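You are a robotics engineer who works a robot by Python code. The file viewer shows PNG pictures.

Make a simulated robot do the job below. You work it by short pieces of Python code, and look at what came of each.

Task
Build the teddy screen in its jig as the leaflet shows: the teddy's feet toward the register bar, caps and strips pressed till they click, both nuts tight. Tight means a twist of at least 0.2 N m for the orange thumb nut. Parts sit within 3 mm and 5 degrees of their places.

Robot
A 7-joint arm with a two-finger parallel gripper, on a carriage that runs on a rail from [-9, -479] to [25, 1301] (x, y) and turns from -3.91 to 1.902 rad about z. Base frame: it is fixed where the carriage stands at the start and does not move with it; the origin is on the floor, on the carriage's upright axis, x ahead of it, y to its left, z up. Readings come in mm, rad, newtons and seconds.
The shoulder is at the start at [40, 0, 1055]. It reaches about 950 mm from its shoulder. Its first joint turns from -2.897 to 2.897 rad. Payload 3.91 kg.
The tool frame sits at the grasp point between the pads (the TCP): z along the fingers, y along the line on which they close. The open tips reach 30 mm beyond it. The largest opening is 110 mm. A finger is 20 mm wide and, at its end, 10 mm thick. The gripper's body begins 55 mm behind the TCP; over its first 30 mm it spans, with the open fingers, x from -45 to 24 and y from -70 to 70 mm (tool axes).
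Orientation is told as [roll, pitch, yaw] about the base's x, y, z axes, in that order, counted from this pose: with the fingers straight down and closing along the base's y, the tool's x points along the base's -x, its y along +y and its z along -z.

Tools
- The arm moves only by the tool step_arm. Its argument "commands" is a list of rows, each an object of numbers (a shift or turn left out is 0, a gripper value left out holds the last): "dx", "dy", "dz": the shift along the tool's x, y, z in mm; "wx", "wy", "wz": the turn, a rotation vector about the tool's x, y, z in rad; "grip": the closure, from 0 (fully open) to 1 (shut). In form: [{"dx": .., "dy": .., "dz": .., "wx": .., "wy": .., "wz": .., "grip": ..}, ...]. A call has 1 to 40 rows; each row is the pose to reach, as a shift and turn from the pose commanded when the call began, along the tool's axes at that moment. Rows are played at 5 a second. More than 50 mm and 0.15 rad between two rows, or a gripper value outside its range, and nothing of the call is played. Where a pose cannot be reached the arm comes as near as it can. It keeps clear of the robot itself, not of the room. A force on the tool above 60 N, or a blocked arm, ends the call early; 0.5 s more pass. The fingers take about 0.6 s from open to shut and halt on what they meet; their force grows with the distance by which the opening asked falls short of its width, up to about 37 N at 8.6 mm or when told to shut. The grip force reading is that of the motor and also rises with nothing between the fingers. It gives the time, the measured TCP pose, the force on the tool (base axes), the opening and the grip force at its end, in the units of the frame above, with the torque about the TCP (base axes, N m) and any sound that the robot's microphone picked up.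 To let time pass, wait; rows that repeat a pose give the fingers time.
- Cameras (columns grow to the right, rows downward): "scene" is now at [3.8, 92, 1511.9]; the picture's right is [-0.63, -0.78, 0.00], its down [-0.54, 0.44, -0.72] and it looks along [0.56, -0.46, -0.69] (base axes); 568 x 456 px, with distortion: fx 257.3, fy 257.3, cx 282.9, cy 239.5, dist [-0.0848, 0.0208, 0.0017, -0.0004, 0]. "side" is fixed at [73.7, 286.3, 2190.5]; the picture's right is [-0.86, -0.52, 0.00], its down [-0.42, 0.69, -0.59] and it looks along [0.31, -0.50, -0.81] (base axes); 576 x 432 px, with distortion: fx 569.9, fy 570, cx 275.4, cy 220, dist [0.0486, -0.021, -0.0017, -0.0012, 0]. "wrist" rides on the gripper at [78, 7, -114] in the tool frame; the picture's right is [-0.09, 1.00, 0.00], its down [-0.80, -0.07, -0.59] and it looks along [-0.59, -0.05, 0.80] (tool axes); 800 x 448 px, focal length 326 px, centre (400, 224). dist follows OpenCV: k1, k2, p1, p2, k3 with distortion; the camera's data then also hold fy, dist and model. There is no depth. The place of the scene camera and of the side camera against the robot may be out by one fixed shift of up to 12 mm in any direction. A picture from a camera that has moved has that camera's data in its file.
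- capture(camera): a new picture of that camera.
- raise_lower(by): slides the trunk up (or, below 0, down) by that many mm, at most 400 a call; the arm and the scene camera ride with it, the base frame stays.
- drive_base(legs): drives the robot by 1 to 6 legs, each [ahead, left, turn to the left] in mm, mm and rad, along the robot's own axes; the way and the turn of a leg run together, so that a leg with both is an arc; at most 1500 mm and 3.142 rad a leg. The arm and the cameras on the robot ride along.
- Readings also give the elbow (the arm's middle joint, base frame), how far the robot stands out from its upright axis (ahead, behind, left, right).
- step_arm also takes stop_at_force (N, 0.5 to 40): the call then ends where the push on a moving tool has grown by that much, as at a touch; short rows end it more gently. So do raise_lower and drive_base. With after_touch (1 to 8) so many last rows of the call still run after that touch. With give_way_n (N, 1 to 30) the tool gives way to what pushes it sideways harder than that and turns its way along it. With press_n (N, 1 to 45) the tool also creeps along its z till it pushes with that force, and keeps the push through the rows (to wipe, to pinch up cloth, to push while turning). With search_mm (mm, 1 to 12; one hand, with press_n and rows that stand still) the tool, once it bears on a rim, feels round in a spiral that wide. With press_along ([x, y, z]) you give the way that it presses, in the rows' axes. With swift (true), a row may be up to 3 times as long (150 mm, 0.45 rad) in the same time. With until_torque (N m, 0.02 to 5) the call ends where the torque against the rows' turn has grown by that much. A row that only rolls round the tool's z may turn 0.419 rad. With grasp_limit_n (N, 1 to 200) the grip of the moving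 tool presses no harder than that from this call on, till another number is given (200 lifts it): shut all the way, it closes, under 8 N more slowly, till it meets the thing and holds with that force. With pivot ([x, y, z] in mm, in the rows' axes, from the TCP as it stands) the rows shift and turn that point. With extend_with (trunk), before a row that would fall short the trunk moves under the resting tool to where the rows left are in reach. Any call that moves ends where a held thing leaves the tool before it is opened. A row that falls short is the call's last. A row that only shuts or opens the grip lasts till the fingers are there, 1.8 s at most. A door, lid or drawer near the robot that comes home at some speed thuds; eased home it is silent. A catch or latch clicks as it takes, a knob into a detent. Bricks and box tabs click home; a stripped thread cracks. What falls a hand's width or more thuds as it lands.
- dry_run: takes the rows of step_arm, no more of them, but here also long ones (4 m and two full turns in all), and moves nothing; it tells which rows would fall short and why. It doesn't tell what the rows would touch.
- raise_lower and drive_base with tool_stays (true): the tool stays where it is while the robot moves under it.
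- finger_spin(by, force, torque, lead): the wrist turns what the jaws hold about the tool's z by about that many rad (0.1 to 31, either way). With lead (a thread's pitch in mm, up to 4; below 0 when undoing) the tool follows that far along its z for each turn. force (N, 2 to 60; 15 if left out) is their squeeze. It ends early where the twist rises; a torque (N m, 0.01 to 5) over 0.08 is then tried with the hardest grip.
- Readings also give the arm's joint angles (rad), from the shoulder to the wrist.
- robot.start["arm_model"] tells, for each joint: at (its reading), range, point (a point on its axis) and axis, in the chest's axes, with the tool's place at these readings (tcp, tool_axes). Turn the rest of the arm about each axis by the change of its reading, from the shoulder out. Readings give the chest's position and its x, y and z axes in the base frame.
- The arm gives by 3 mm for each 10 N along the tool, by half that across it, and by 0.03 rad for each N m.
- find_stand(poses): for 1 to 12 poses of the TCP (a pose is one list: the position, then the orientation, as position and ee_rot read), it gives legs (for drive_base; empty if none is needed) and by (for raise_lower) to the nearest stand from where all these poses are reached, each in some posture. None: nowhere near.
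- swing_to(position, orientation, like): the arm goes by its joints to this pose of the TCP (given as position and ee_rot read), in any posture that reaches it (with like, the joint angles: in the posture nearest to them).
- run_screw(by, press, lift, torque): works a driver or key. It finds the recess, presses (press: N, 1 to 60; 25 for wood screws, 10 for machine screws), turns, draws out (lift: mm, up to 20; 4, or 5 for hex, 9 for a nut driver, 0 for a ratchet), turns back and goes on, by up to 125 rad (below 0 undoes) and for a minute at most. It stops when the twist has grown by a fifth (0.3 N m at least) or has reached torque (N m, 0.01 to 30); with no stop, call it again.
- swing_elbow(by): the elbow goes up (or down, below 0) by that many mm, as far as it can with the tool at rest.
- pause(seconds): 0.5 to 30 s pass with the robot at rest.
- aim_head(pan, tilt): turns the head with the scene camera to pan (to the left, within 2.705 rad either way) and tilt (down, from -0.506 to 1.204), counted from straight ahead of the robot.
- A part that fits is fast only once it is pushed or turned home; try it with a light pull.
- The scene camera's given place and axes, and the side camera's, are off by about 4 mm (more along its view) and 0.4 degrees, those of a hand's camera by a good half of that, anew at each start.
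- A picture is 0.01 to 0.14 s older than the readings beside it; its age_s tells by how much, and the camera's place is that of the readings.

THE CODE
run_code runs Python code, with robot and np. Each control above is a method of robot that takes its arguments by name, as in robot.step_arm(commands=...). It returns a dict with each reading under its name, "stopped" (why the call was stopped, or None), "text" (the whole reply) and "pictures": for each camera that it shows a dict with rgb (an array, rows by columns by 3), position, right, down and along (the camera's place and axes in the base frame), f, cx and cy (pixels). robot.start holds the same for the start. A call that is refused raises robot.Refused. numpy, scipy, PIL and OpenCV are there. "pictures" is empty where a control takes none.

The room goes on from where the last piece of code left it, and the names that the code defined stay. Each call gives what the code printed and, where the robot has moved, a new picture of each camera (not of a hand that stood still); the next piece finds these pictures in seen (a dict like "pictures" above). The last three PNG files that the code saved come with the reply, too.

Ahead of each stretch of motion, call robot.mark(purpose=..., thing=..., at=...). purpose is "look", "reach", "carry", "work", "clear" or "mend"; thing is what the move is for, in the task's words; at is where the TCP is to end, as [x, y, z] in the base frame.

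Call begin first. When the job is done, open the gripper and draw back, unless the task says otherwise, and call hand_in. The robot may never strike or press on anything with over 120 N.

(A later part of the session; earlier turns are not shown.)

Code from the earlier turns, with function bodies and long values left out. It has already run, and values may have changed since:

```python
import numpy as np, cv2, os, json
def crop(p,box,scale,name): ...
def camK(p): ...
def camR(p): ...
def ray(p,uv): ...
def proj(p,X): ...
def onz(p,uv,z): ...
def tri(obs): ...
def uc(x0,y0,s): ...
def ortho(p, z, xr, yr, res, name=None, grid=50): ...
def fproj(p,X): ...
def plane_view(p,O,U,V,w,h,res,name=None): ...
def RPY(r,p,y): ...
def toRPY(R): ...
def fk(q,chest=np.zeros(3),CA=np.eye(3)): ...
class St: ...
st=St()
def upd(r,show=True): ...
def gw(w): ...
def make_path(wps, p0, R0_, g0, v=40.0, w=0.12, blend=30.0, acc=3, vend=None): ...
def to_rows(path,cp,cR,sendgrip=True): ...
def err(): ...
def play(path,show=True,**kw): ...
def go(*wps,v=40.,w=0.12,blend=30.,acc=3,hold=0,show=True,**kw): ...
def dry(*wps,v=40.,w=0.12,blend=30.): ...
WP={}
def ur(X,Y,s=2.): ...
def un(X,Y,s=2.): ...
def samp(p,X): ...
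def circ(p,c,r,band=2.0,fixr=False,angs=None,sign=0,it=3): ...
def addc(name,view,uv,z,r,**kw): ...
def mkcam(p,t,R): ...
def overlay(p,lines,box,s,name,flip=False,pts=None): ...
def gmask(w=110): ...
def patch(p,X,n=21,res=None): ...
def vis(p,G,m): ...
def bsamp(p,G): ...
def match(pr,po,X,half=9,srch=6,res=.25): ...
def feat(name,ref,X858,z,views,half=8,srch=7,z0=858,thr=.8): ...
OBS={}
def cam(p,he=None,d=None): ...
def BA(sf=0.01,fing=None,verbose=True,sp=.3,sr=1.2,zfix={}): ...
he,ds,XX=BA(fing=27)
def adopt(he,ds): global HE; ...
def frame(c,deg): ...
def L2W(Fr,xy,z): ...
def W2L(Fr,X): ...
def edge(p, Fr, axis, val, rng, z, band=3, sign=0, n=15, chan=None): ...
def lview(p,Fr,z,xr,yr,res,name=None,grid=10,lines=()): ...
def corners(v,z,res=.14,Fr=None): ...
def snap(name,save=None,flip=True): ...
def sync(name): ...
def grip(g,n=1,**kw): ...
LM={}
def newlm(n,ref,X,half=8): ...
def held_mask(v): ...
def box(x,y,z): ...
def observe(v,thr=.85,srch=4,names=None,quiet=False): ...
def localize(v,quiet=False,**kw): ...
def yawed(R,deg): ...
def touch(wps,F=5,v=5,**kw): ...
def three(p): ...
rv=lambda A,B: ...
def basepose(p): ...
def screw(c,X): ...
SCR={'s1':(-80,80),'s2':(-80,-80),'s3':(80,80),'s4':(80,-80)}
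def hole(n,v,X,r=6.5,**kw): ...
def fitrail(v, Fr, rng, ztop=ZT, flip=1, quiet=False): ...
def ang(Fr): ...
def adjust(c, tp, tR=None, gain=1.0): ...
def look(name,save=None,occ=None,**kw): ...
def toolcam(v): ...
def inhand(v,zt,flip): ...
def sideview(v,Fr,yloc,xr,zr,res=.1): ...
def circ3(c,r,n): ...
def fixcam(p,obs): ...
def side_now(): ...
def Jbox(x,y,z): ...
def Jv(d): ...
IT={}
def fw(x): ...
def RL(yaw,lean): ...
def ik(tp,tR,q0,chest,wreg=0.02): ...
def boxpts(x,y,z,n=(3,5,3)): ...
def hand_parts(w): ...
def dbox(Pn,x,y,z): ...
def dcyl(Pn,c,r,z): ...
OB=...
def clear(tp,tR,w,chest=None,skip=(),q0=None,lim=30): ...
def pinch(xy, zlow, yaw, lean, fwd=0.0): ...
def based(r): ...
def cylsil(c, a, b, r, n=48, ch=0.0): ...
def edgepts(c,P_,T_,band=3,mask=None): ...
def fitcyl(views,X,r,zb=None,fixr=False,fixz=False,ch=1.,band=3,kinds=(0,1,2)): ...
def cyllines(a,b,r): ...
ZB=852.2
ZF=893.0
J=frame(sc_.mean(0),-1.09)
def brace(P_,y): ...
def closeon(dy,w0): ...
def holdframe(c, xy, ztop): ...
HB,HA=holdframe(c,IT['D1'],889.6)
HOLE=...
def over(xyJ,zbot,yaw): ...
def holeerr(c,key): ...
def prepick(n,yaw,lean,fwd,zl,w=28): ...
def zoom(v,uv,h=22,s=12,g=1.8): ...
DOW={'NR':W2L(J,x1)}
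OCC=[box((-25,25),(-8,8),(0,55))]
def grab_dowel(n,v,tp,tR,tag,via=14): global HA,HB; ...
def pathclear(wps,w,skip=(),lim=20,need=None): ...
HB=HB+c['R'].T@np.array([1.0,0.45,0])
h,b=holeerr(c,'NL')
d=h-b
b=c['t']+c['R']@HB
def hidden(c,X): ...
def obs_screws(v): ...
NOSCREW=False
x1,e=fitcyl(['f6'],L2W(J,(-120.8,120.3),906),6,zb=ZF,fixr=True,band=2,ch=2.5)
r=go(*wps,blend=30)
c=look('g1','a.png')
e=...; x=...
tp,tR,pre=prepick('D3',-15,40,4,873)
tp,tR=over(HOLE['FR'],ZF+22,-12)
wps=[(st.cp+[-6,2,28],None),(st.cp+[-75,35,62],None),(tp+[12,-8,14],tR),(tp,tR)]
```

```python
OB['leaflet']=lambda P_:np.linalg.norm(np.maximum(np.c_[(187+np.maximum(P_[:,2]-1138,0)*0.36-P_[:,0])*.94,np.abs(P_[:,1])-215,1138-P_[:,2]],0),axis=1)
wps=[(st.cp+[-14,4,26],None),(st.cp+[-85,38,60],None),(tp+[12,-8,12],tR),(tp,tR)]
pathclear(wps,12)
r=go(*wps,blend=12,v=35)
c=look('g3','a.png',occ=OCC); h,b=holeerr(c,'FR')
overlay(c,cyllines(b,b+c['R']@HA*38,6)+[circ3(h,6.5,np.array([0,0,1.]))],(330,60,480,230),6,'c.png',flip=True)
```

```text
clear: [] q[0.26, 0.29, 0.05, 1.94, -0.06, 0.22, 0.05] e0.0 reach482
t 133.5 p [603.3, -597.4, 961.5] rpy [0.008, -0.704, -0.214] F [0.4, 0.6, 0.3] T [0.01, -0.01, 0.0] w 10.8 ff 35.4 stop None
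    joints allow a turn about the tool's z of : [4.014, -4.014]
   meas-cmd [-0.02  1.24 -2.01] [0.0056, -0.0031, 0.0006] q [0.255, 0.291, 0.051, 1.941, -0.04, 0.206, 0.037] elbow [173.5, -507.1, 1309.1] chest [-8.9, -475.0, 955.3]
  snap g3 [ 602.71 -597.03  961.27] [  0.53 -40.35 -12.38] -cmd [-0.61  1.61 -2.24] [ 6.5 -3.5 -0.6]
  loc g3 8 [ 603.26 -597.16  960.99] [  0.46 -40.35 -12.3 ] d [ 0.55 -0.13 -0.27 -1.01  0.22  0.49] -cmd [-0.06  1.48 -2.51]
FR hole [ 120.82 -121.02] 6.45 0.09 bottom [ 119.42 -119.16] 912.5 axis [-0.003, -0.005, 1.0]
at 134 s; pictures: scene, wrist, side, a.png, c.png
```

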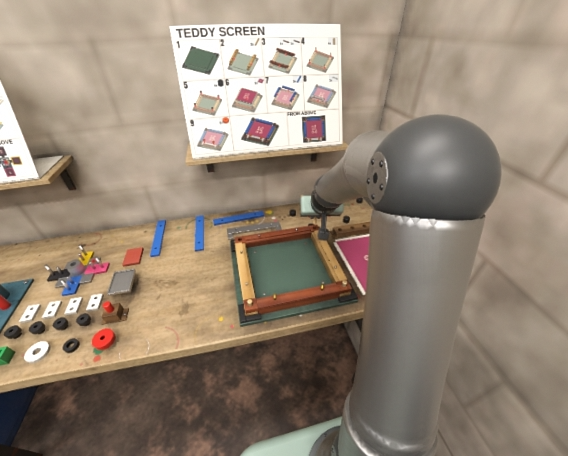

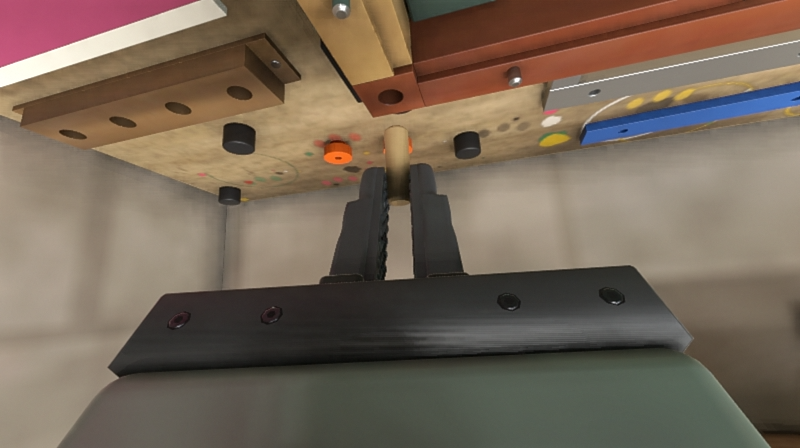

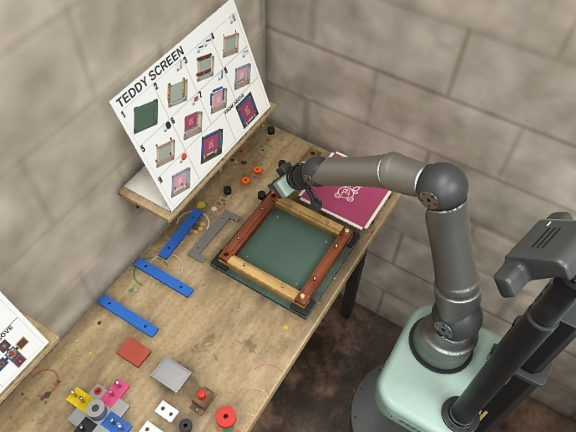

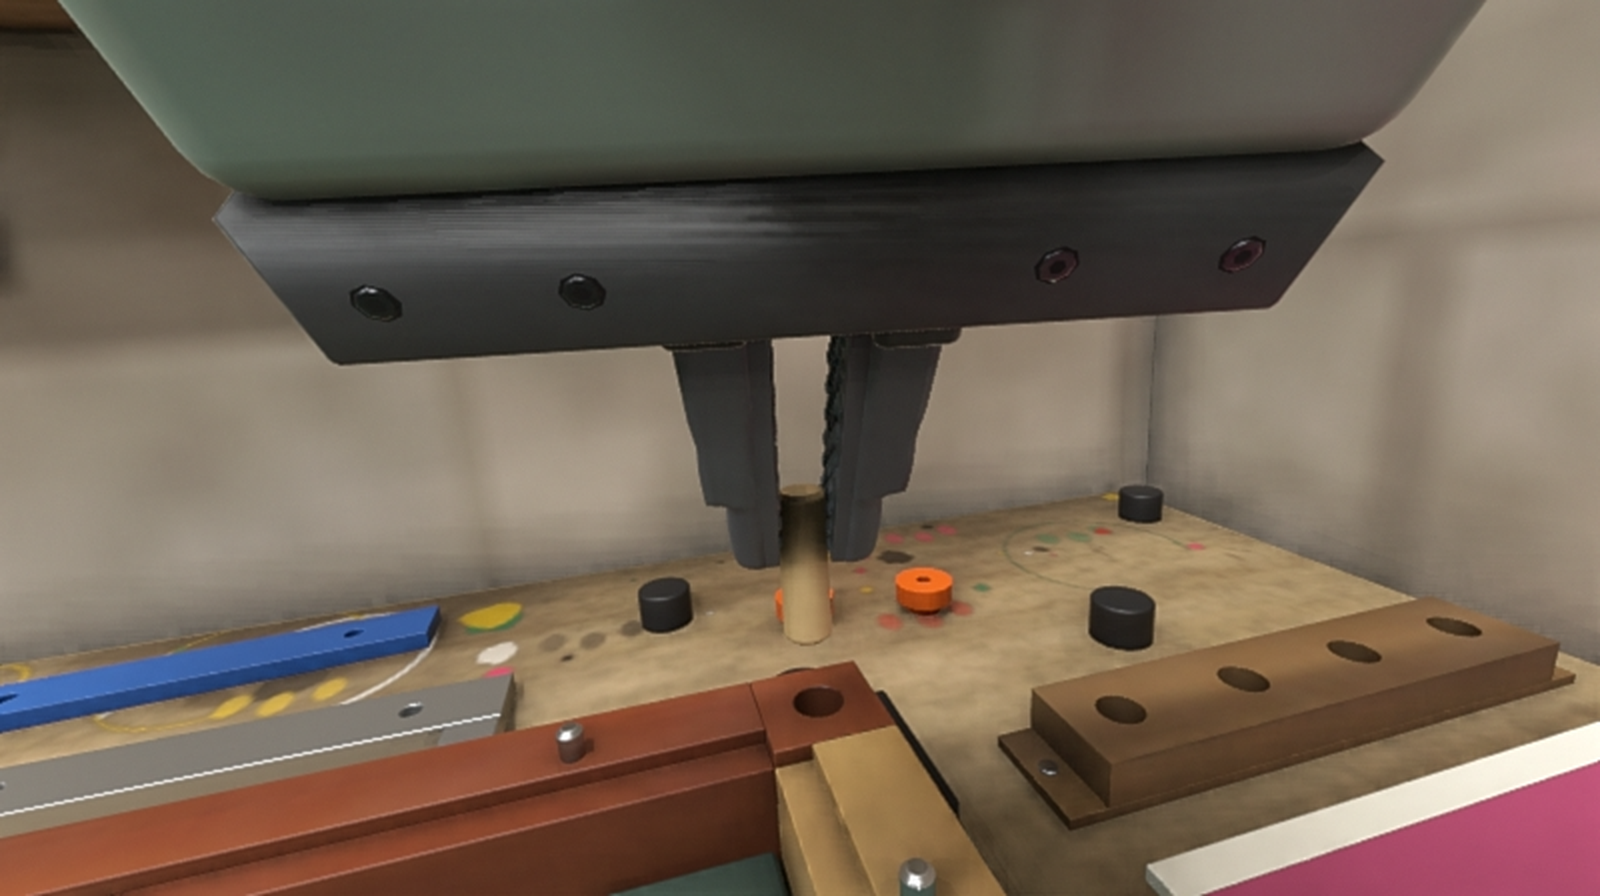

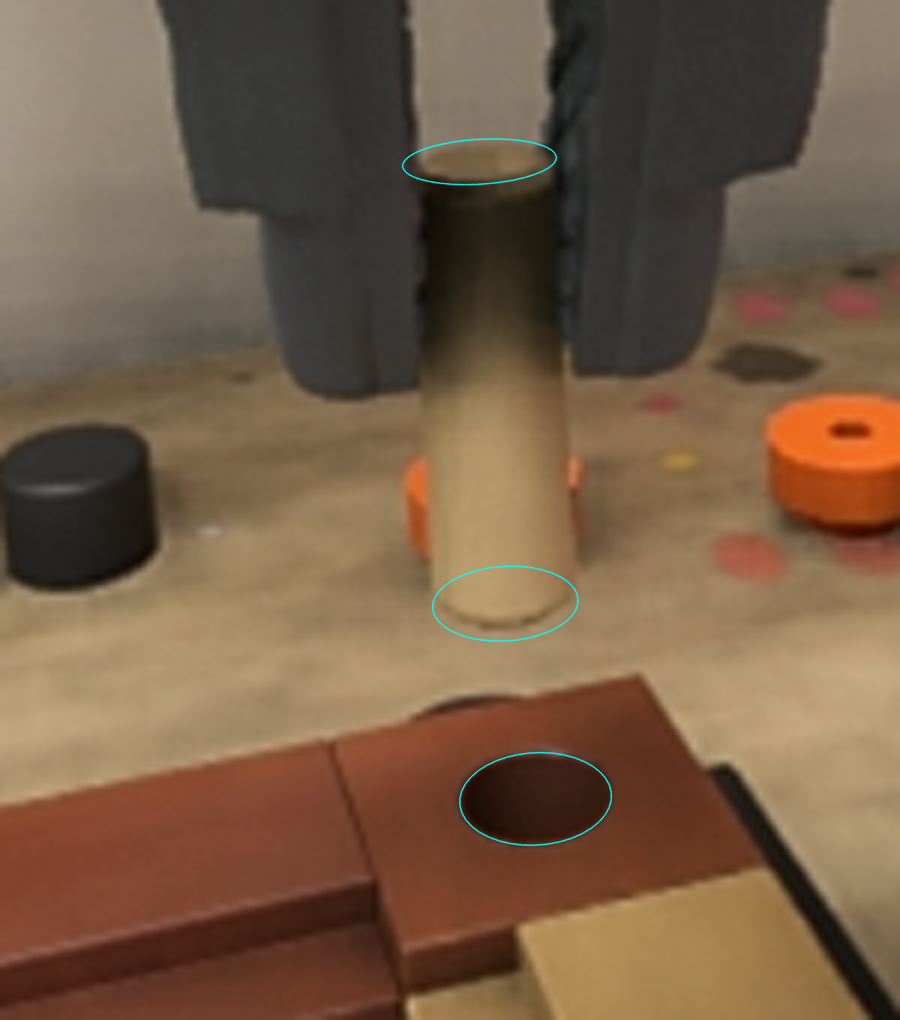

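```python
def insert(c,h,tag,depth=18.5,shift=(0,0)):
    b=c['t']+c['R']@HB; d=h-b; d[2]=ZF+6-b[2]
    r=go((st.cp+d*[1,1,.4],None),(st.cp+d,None),v=8,blend=3,acc=2)
    c=look(tag+'a',occ=OCC); b=c['t']+c['R']@HB; print(W2L(J,b),b[2],W2L(J,h))
    e=(h-b)*[1,1,0]*.7; dz=b[2]-ZF; s=Jv((*shift,0))
    r=touch([(st.cp+e+[0,0,-2.5],None),(st.cp+e+[0,0,-dz-7],None),(st.cp+e+s+[0,0,-dz-10],None),(st.cp+e+s+[0,0,-dz-depth],None)],F=7,v=4)
    c=look(tag+'b','a.png',occ=OCC); b=c['t']+c['R']@HB; print('bottom',W2L(J,b),b[2]); return r,b
r,b=insert(c,h,'g4')
```

```text
t 134.6 p [604.6, -600.1, 948.3] rpy [0.008, -0.704, -0.214] F [0.5, -0.8, 0.0] T [0.01, 0.01, -0.02] w 10.8 ff 34.6 stop None
    joints allow a turn about the tool's z of : [4.014, -4.014]
   meas-cmd [-0.08  0.43 -1.69] [0.0056, -0.0031, 0.0006] q [0.269, 0.312, 0.058, 1.948, -0.035, 0.178, 0.024] elbow [179.6, -514.0, 1303.3] chest [-8.9, -474.9, 955.3]
  snap g4a [ 604.24 -600.22  948.82] [  0.5  -40.34 -12.29] -cmd [-0.44  0.31 -1.17] [ 6.1 -3.3  0.6]
  loc g4a 6 [ 604.69 -600.69  949.22] [  0.45 -40.39 -12.26] d [ 0.45 -0.47  0.41 -0.91 -0.73 -0.16] -cmd [ 0.01 -0.16 -0.77]
[ 120.95 -122.66] 900.7585345343638 [ 120.82 -121.02]
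t 137.1 p [603.9, -598.7, 924.5] rpy [0.008, -0.704, -0.214] F [-0.7, 0.9, -0.7] T [0.01, 0.0, 0.02] w 10.2 ff 34.3 stop stopped in row 8: the force on the tool changed by as much as was asked; the commanded pose now lies on the row's line, as far along as the tool got
    joints allow a turn about the tool's z of : [4.189, -4.189]
    stopped in row 8 : the force on the tool changed by as much as was asked; the commanded pose now lies on the row's line, as far along as the tool got
  snap g4b [ 603.71 -598.66  924.88] [  0.52 -40.24 -12.28] -cmd [-0.19  0.04  0.38] [ 6.7 -1.7  0.9]
  loc g4b 7 [ 604.83 -599.3   925.33] [  0.46 -40.27 -12.29] d [ 1.12 -0.64  0.46 -0.75 -0.29 -0.74] -cmd [ 0.93 -0.6   0.83]
bottom [ 120.97 -121.24] 876.8383850645562
at 137 s; pictures: scene, wrist, side, a.png
```

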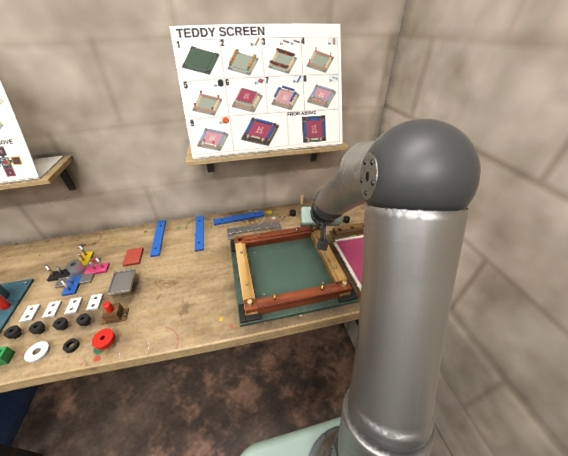

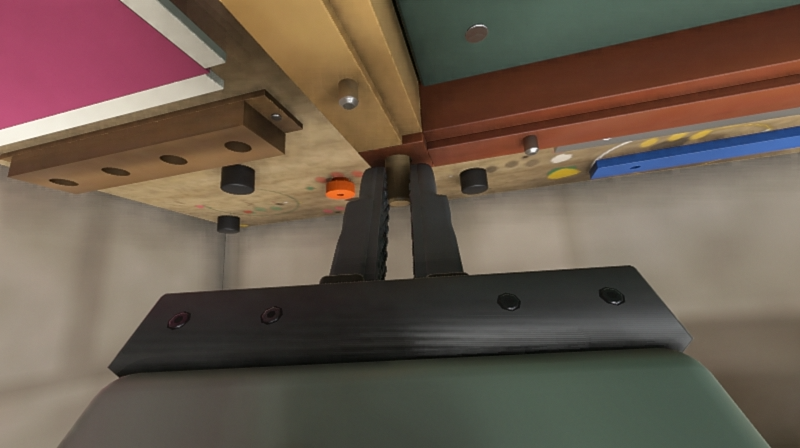

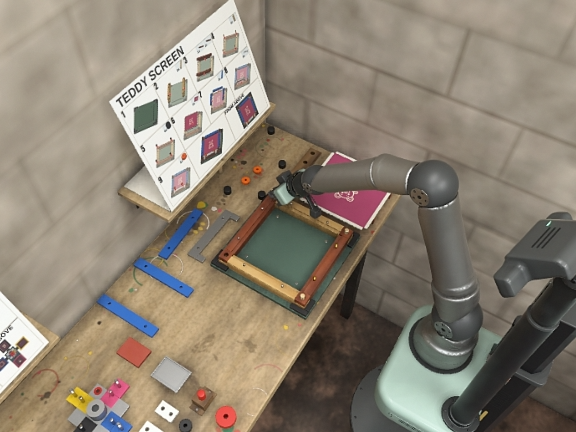

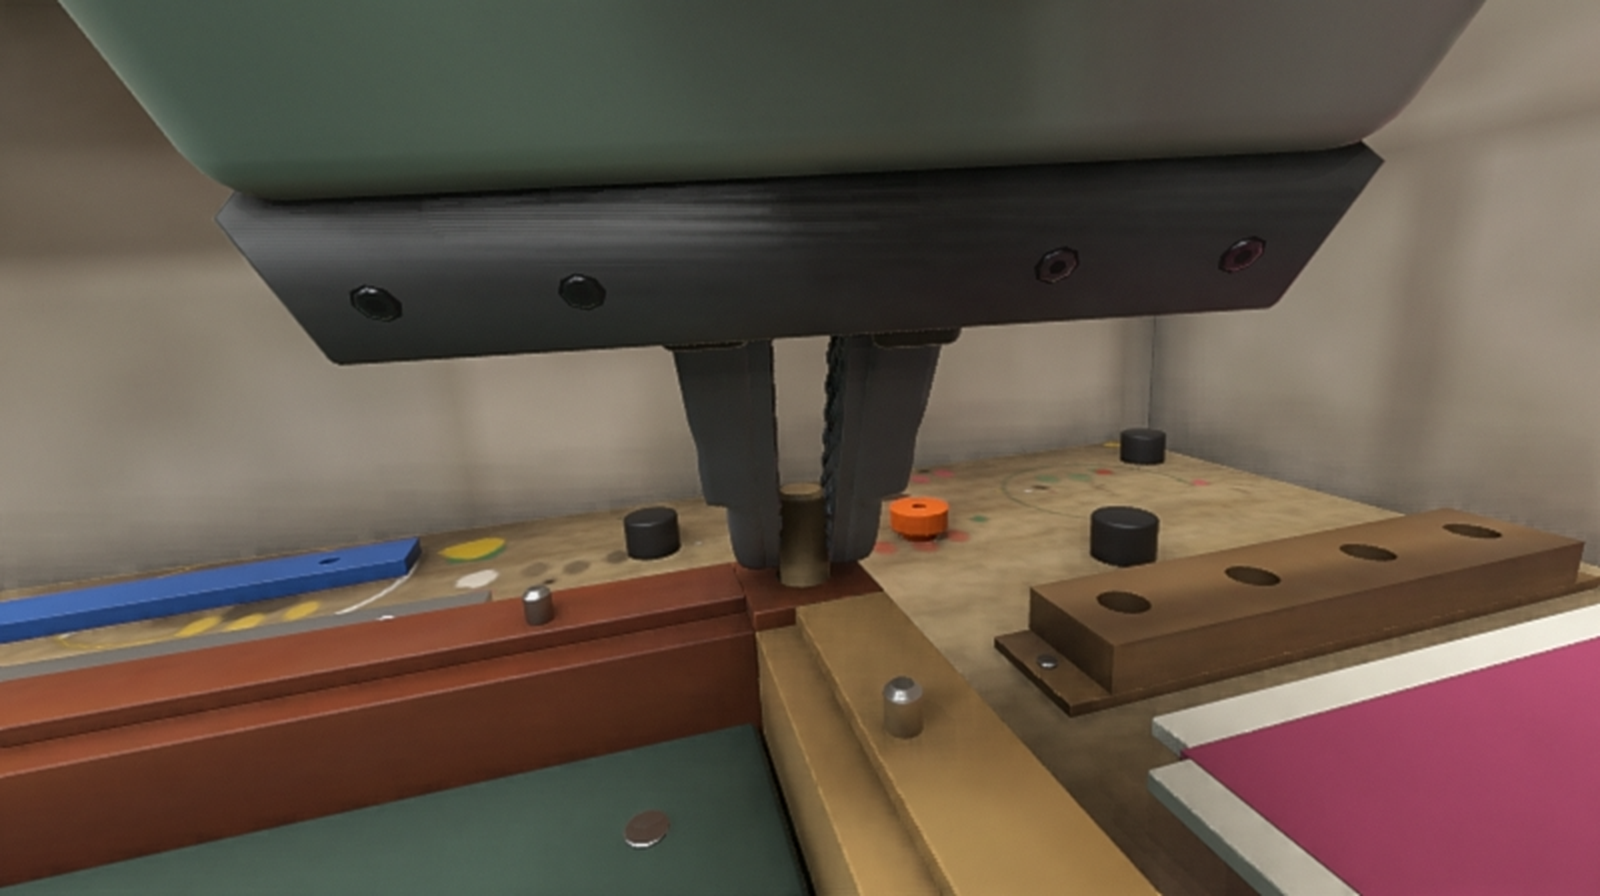

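```python
r=touch([(st.cp+Jv((1.0,0,-0.3)),None),(st.cp+Jv((1.0,0,-3.8)),None)],F=12,v=2)
c=look('g5',occ=OCC); b=c['t']+c['R']@HB; print('bottom',W2L(J,b),b[2])
```

```text
t 137.9 p [604.4, -598.9, 923.5] rpy [0.008, -0.702, -0.214] F [-2.7, 0.8, 1.9] T [0.04, 0.08, 0.0] w 10.2 ff 34.1 stop None
    joints allow a turn about the tool's z of : [4.189, -4.189]
  snap g5 [ 604.45 -598.92  922.99] [  0.44 -40.2  -12.22] -cmd [-0.45 -0.2   2.29] [ 5.9 -0.8  1.2]
  loc g5 7 [ 605.18 -599.24  923.41] [  0.43 -40.22 -12.26] d [ 0.73 -0.32  0.42 -0.29 -0.33 -0.92] -cmd [ 0.28 -0.52  2.71]
bottom [ 121.27 -121.19] 874.9048606273086
at 138 s; pictures: scene, wrist, side
```

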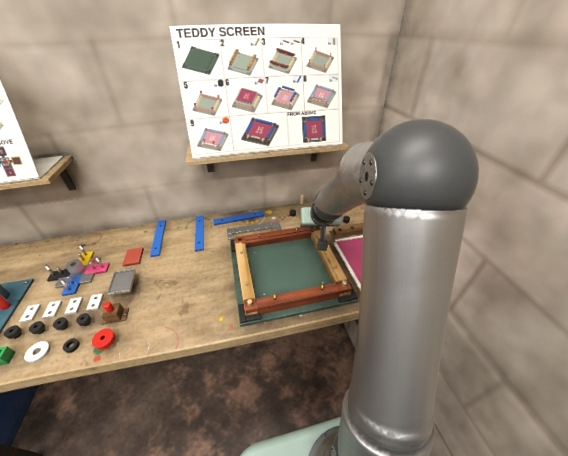

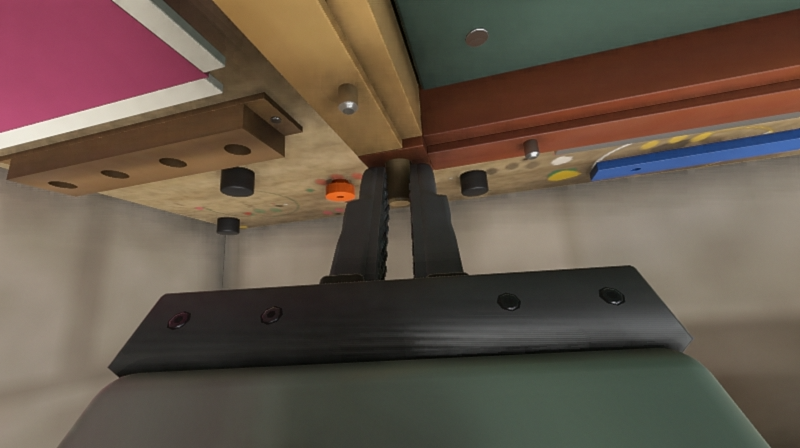

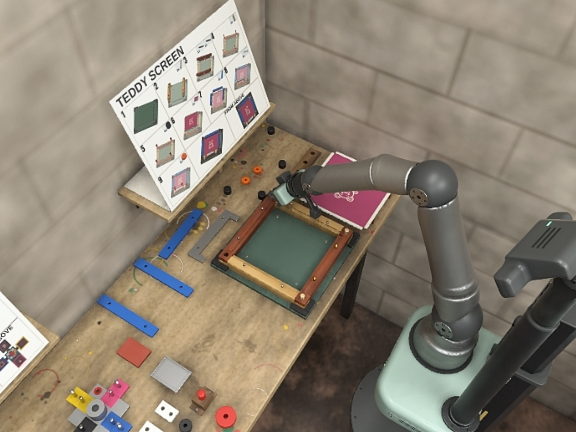

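```python
robot.mark(purpose='clear',thing='third dowel',at=[604,-599,965])
r=go((st.cp+Jv((-0.6,0,2)),None,gw(26)),v=3,acc=1,hold=1)
c=look('g6'); x1,e=fitcyl(['g6'],L2W(J,(121,-121),906),6,zb=ZF,fixr=True,band=2,ch=2.5); print('dowel',W2L(J,x1),x1,e); DOW['FR']=W2L(J,x1)
overlay(c,cyllines(L2W(J,(121,-121),ZF),L2W(J,(121,-121),906),6),(350,120,450,220),8,'c.png',flip=True)
OB['dFR']=lambda P_:dcyl(P_,np.array([121,-121.]),6,906)
tp,tR=pinch(IT['D4'],871,-1,44,6.5); pre=tp+[-24,0.4,16]
print(clear(tp,tR,24,np.array(st.r['chest position']),('D4',),q0=st.r['joint angles']))
```

```text
t 138.8 p [605.2, -599.1, 924.3] rpy [0.008, -0.702, -0.214] F [0.1, -0.1, 0.5] T [-0.01, 0.01, -0.01] w 25.6 ff 0.0 stop None
    joints allow a turn about the tool's z of : [4.189, -4.189]
   meas-cmd [ 0.9  -0.39  1.6 ] [0.006, -0.0012, 0.0006] q [0.253, 0.353, 0.044, 1.97, -0.04, 0.119, 0.033] elbow [193.1, -515.2, 1300.8] chest [-8.9, -475.0, 955.3]
  snap g6 [ 605.07 -599.13  923.87] [  0.52 -40.15 -12.31] -cmd [ 0.77 -0.42  1.17] [ 7.1 -0.2  0.4]
  loc g6 6 [ 605.86 -599.07  924.25] [  0.48 -40.18 -12.28] d [ 0.79  0.06  0.38 -0.71 -0.35  0.07] -cmd [ 1.56 -0.36  1.55]
dowel [ 122.71 -121.43] [ 621.01 -602.28  906.17    6.  ] 0.16330972253161835
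([(4, 'fing', 'back'), (19, 'cam', 'frame'), (19, 'fing', 'bench'), (20, 'cam', 'dFR'), (30, 'fore', 'shelf')], 'q[0.31, 0.85, 0.14, 1.2, 0.17, 0.35, -0.38] e0.0 reach654')
at 139 s; pictures: scene, wrist, side, c.png
```

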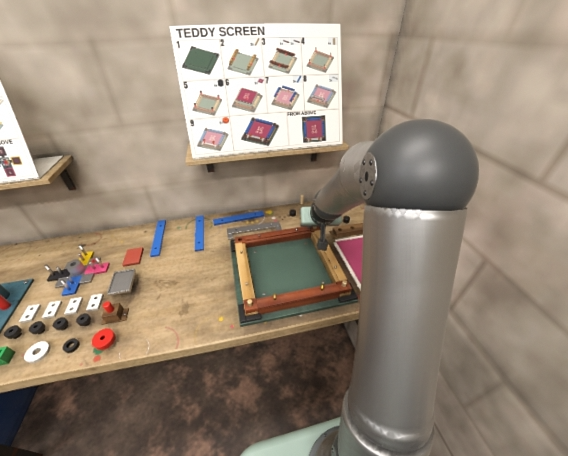

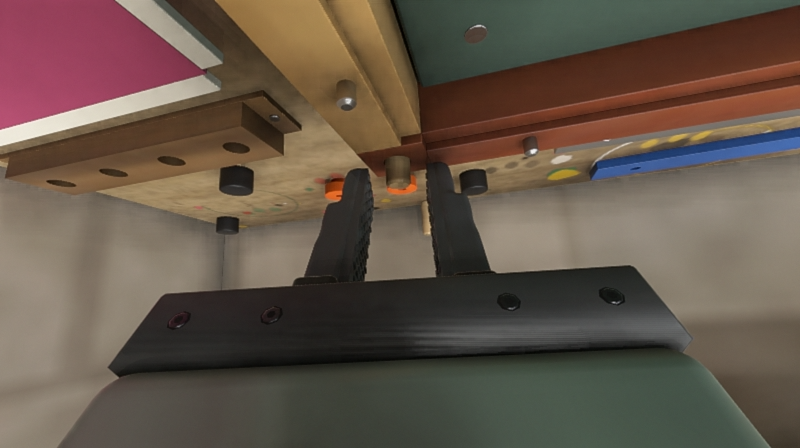

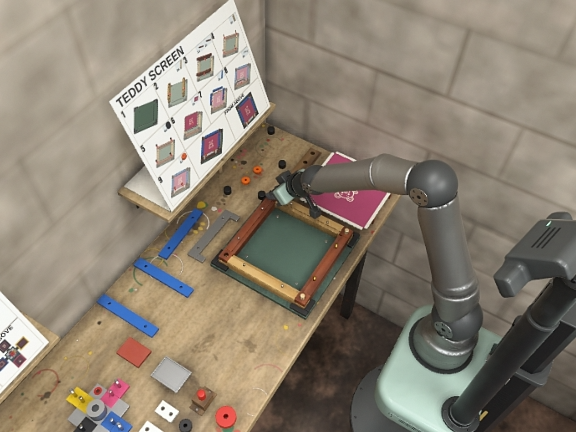

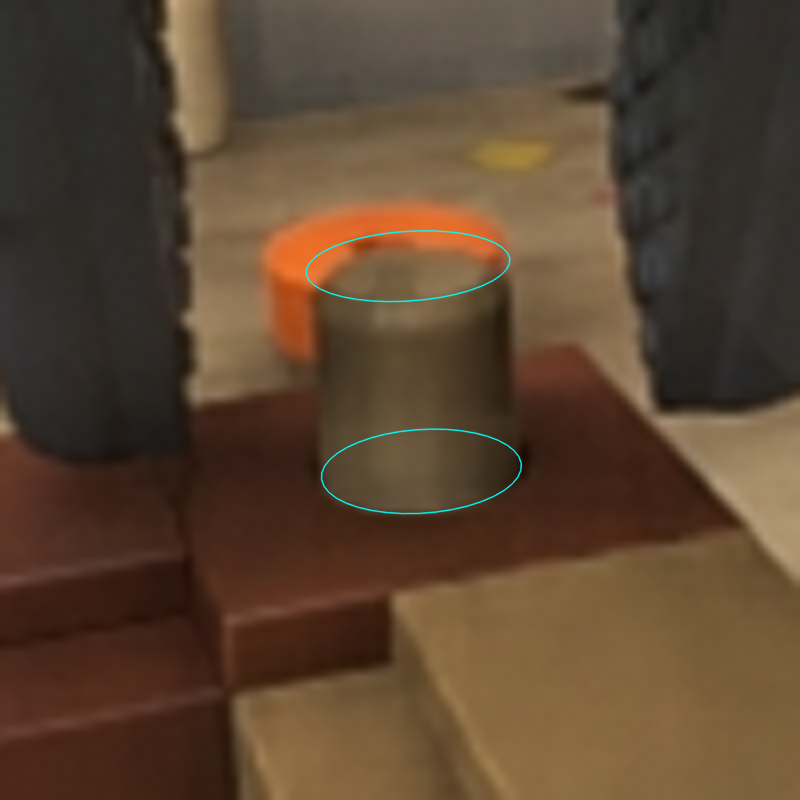

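```python
robot.mark(purpose='reach',thing='fourth dowel',at=tp.round(1).tolist())
wps=[(st.cp+[0,0,26],None),(np.array([735,-618,945.]),RL(-3,43),gw(24)),(pre,tR)]
pathclear(wps+[(tp,tR)],None,skip=('D4',))
r=go(*wps,blend=15,v=30)
c=look('h1','a.png'); x,e=fitcyl(['h1'],[*IT['D4'][:2],890.5],6,fixr=True,band=2,ch=2.5); print(x,IT['D4'],e,W2L(J,x))
print(edge(c,J,0,335,(-128,-90),ZB,band=4),edge(c,J,0,335,(-185,-152),ZB,band=4))
lview(c,J,ZB,(290,350),(-190,-90),.08,'b.png',grid=5)
```

```text
clear: [(4, ('fing', 'back')), (8, ('fing', 'dFR')), (13, ('fing', 'frame')), (17, ('cam', 'dFR')), (19, ('cam', 'frame')), (19, ('fing', 'bench'))] q[0.31, 0.85, 0.15, 1.2, 0.17, 0.35, -0.37] e0.0 reach654
t 141.2 p [780.7, -624.0, 913.9] rpy [0.014, -0.767, -0.024] F [-0.2, 0.6, 0.2] T [0.0, 0.01, 0.0] w 24.6 ff 0.1 stop None
    joints allow a turn about the tool's z of : [4.014, -3.491]
   meas-cmd [ 0.77  0.62 -0.19] [0.0101, 0.0007, 0.0032] q [0.412, 0.789, 0.288, 1.302, -0.037, 0.326, -0.236] elbow [305.6, -585.9, 1198.5] chest [-8.8, -475.1, 955.3]
  snap h1 [ 780.93 -624.93  913.31] [  0.69 -43.86  -1.37] -cmd [ 1.   -0.32 -0.77] [8.7 2.3 2. ]
  loc h1 5 [ 780.93 -625.17  914.02] [  0.6  -43.87  -1.45] d [-0.01 -0.24  0.7  -1.11 -0.14 -2.46] -cmd [ 1.   -0.56 -0.07]
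[ 821.99 -625.28  891.45    6.  ] [ 822.68 -625.34  891.37] 0.09928230136528496 [ 324.08 -140.6 ]
(np.float64(333.8), np.float64(4.5), 1.13) (np.float64(334.26), np.float64(0.0), 0.14)
at 141 s; pictures: scene, wrist, side, a.png, b.png
```

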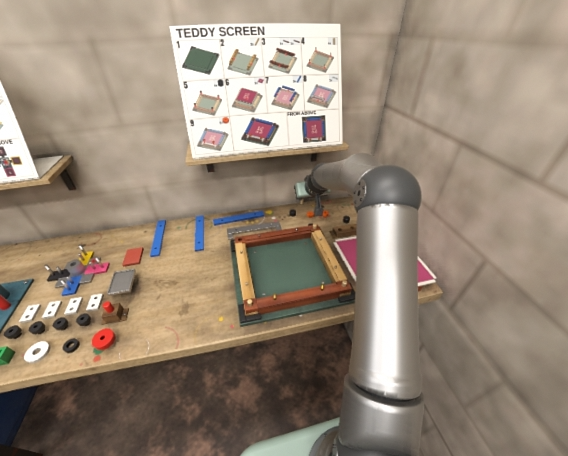

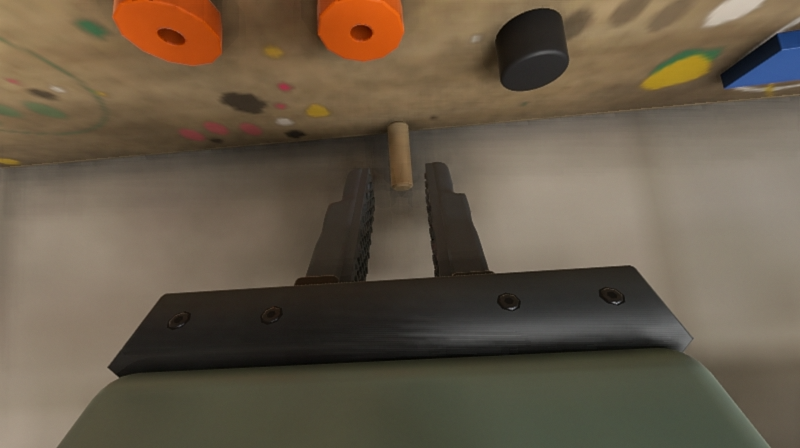

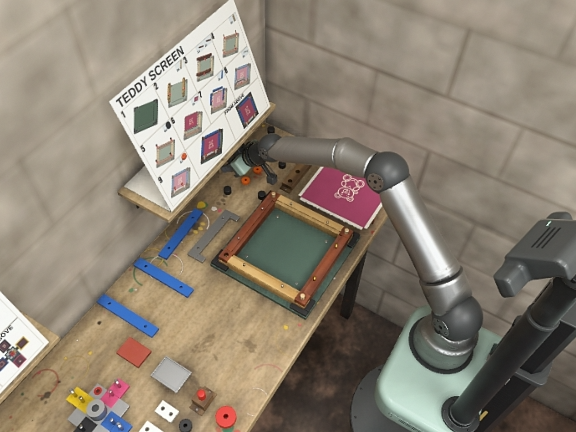

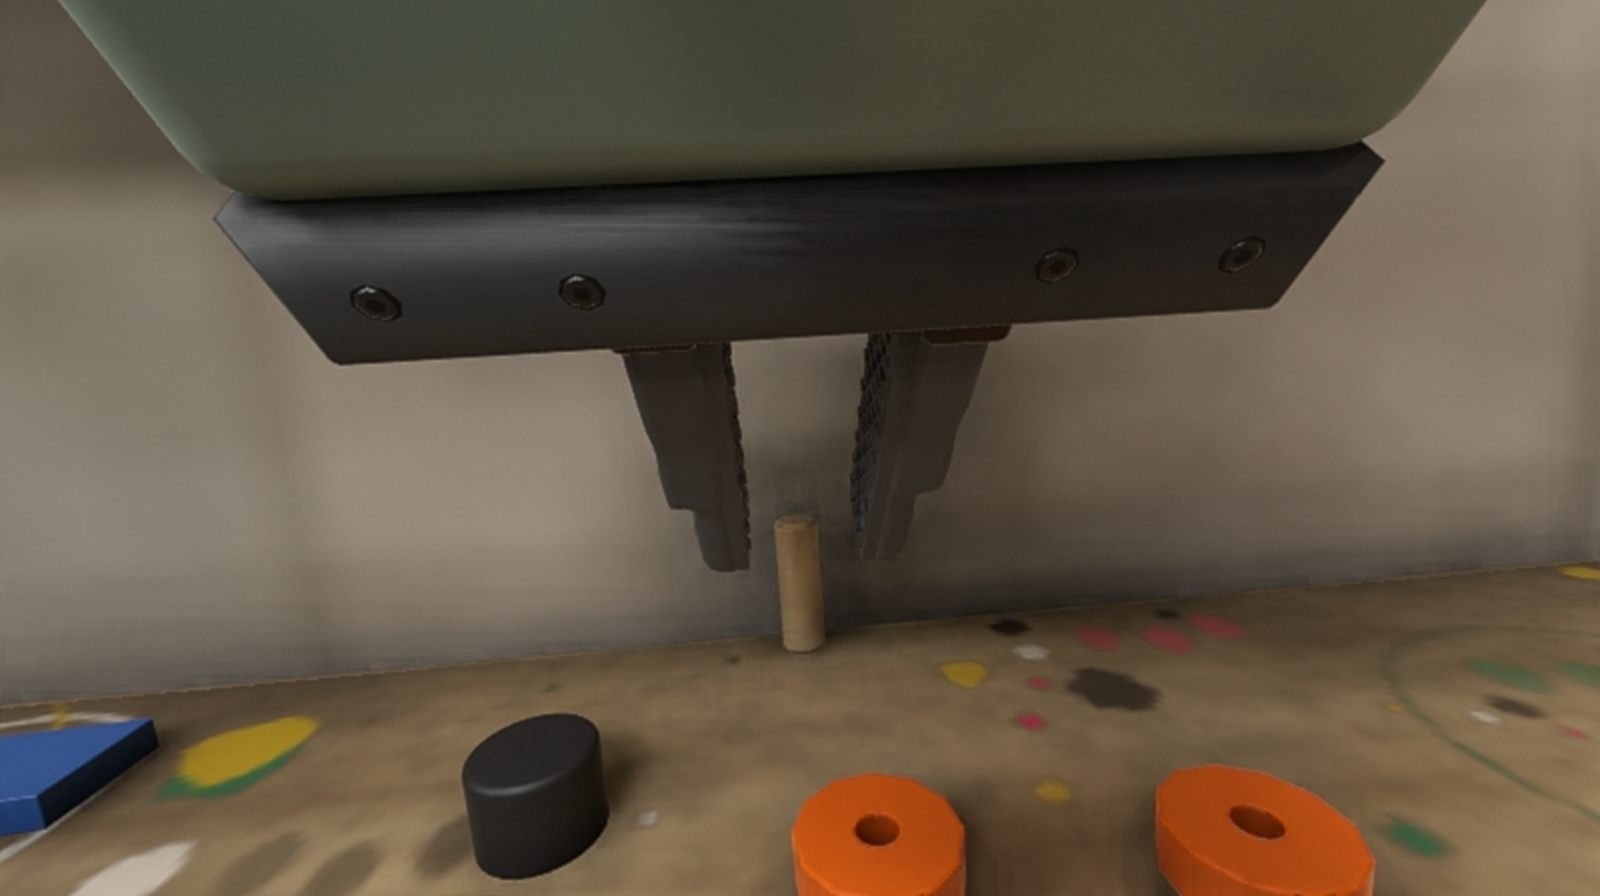

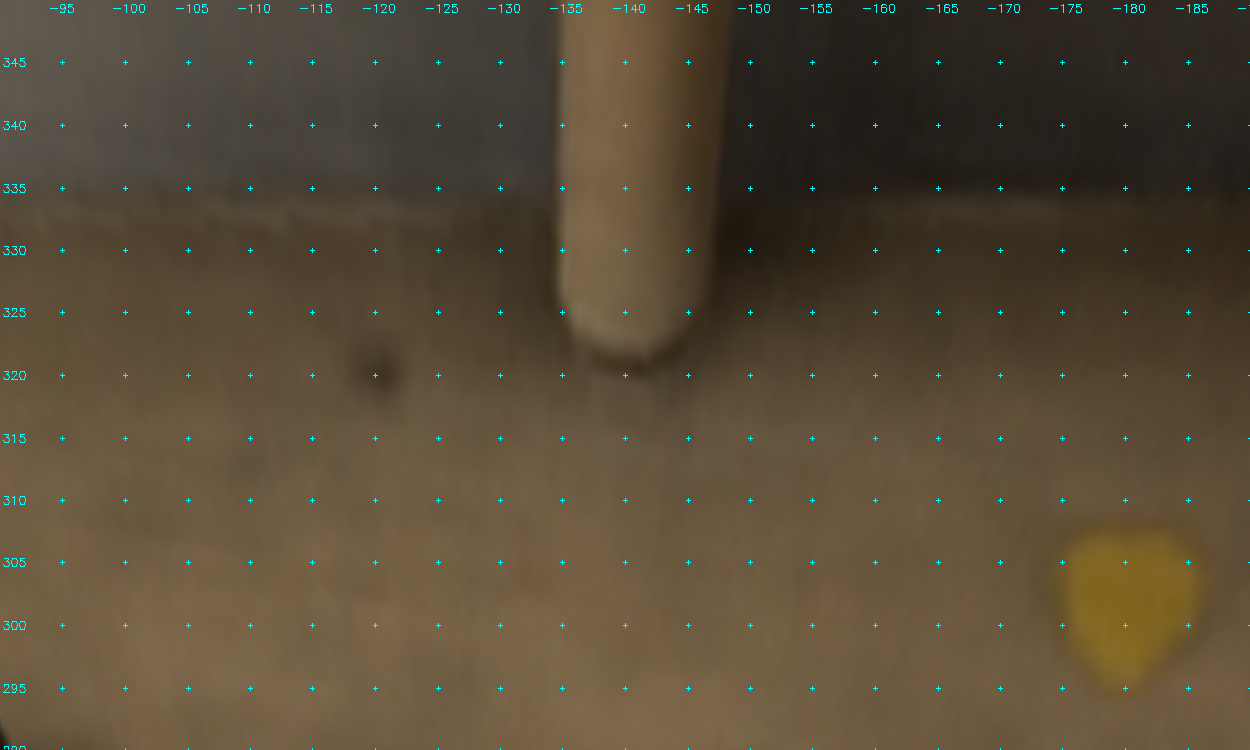

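```python
IT['D4'][:2]=(IT['D4'][:2]+x[:2])/2
tp,tR=pinch(IT['D4'],871.5,-1,44,6.0)
cp,cR=adjust(c,tp,tR)
r=touch([(cp+[-8,0,2],cR),(cp,cR)],F=3,v=5)
c=look('h2a'); x,e=fitcyl(['h2a'],[*IT['D4'][:2],890.5],6,fixr=True,band=2,ch=2.5); loc=c['R'].T@(np.r_[x[:2],882]-c['t']); print(x,e,loc)
assert abs(loc[1])<3 and np.linalg.norm(x[:2]-IT['D4'][:2])<2.5
r=closeon(loc[1]*.9,12); c=look('h2b','b.png'); HB,HA=holdframe(c,IT['D4'],889.6)
assert 8<r['gripper_width']<13
OB.pop('D4')
tp,tR=over(HOLE['FL']+[0.3,0],ZF+22,10)
robot.mark(purpose='carry',thing='fourth dowel',at=(tp-[0,0,40]).round(1).tolist())
wps=[(st.cp+[-14,0,22],None),(st.cp+[-85,20,58],None),(tp+[15,-30,14],tR),(tp,tR)]
pathclear(wps,12)
r=go(*wps,blend=14,v=35)
c=look('h3','a.png',occ=OCC); h,b=holeerr(c,'FL')
overlay(c,cyllines(b,b+c['R']@HA*38,6)+[circ3(h,6.5,np.array([0,0,1.]))],(330,60,480,230),6,'c.png',flip=True)
```

```text
t 143.6 p [802.7, -625.8, 898.3] rpy [0.0, -0.767, -0.016] F [-0.6, 0.4, 0.2] T [-0.02, 0.0, -0.02] w 24.6 ff 0.1 stop None
    joints allow a turn about the tool's z of : [4.014, -3.491]
  snap h2a [ 803.66 -625.69  898.96] [  0.02 -43.91  -0.95] -cmd [ 0.57 -1.26  0.3 ] [7.9 3.6 0.6]
  loc h2a 4 [ 804.31 -625.61  900.  ] [ -0.08 -43.93  -0.88] d [ 0.66  0.08  1.04 -1.22 -0.22  0.02] -cmd [ 1.23 -1.17  1.34]
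[ 821.74 -625.08  891.53    6.  ] 0.10937156405250219 [-0.05  0.83 25.04]
t 145.3 p [803.8, -624.3, 898.3] rpy [-0.001, -0.769, -0.016] F [-0.1, 0.7, -0.5] T [0.0, 0.0, -0.01] w 10.3 ff 35.4 stop None
    mean force : [-0.12, 0.08, 0.46]
    joints allow a turn about the tool's z of : [4.014, -3.491]
   meas-cmd [ 0.7  -0.61 -0.35] [0.0069, 0.0011, 0.0003] q [0.374, 0.864, 0.26, 1.197, -0.047, 0.346, -0.223] elbow [327.2, -582.6, 1174.7] chest [-8.9, -475.0, 955.3]
  snap h2b [ 803.47 -624.96  898.75] [ -0.04 -44.03  -1.  ] -cmd [ 0.37 -1.27  0.1 ] [ 7.2  1.6 -0.9]
  loc h2b 3 [ 804.48 -624.74  899.83] [ -0.09 -44.03  -0.94] d [ 1.01  0.22  1.08 -0.63 -0.13  0.35] -cmd [ 1.38 -1.05  1.17]
bottom in tool [20.26 -0.21 46.66] axis [-0.695, -0.001, -0.719]
clear: [(12, ('fing', 'back')), (18, ('fore', 'shelf'))] q[-0.09, 0.28, 0.12, 1.98, -0.39, 0.12, 0.38] e0.0 reach468
t 148.5 p [605.6, -363.8, 964.0] rpy [0.01, -0.766, 0.167] F [0.1, -0.8, 0.2] T [-0.01, 0.01, 0.05] w 10.3 ff 35.2 stop None
    joints allow a turn about the tool's z of : [4.189, -4.189]
   meas-cmd [0.66 0.84 1.37] [0.0067, 0.0037, -0.0006] q [-0.168, 0.276, 0.028, 1.979, -0.119, 0.122, 0.134] elbow [166.5, -451.8, 1311.9] chest [-8.9, -474.9, 955.3]
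  snap h3 [ 605.03 -364.41  964.19] [  0.63 -43.85   9.52] -cmd [0.09 0.23 1.56] [ 7.3  4.6 -0.7]
  loc h3 3 [ 605.52 -364.5   964.51] [  0.59 -43.89   9.64] d [ 0.49 -0.08  0.32 -0.4  -0.78  1.61] -cmd [0.58 0.14 1.88]
FL hole [118.57 118.67] 6.37 0.07 bottom [120.03 119.79] 916.8 axis [0.004, -0.007, 1.0]
at 149 s; pictures: scene, wrist, side, b.png, a.png, c.png
```

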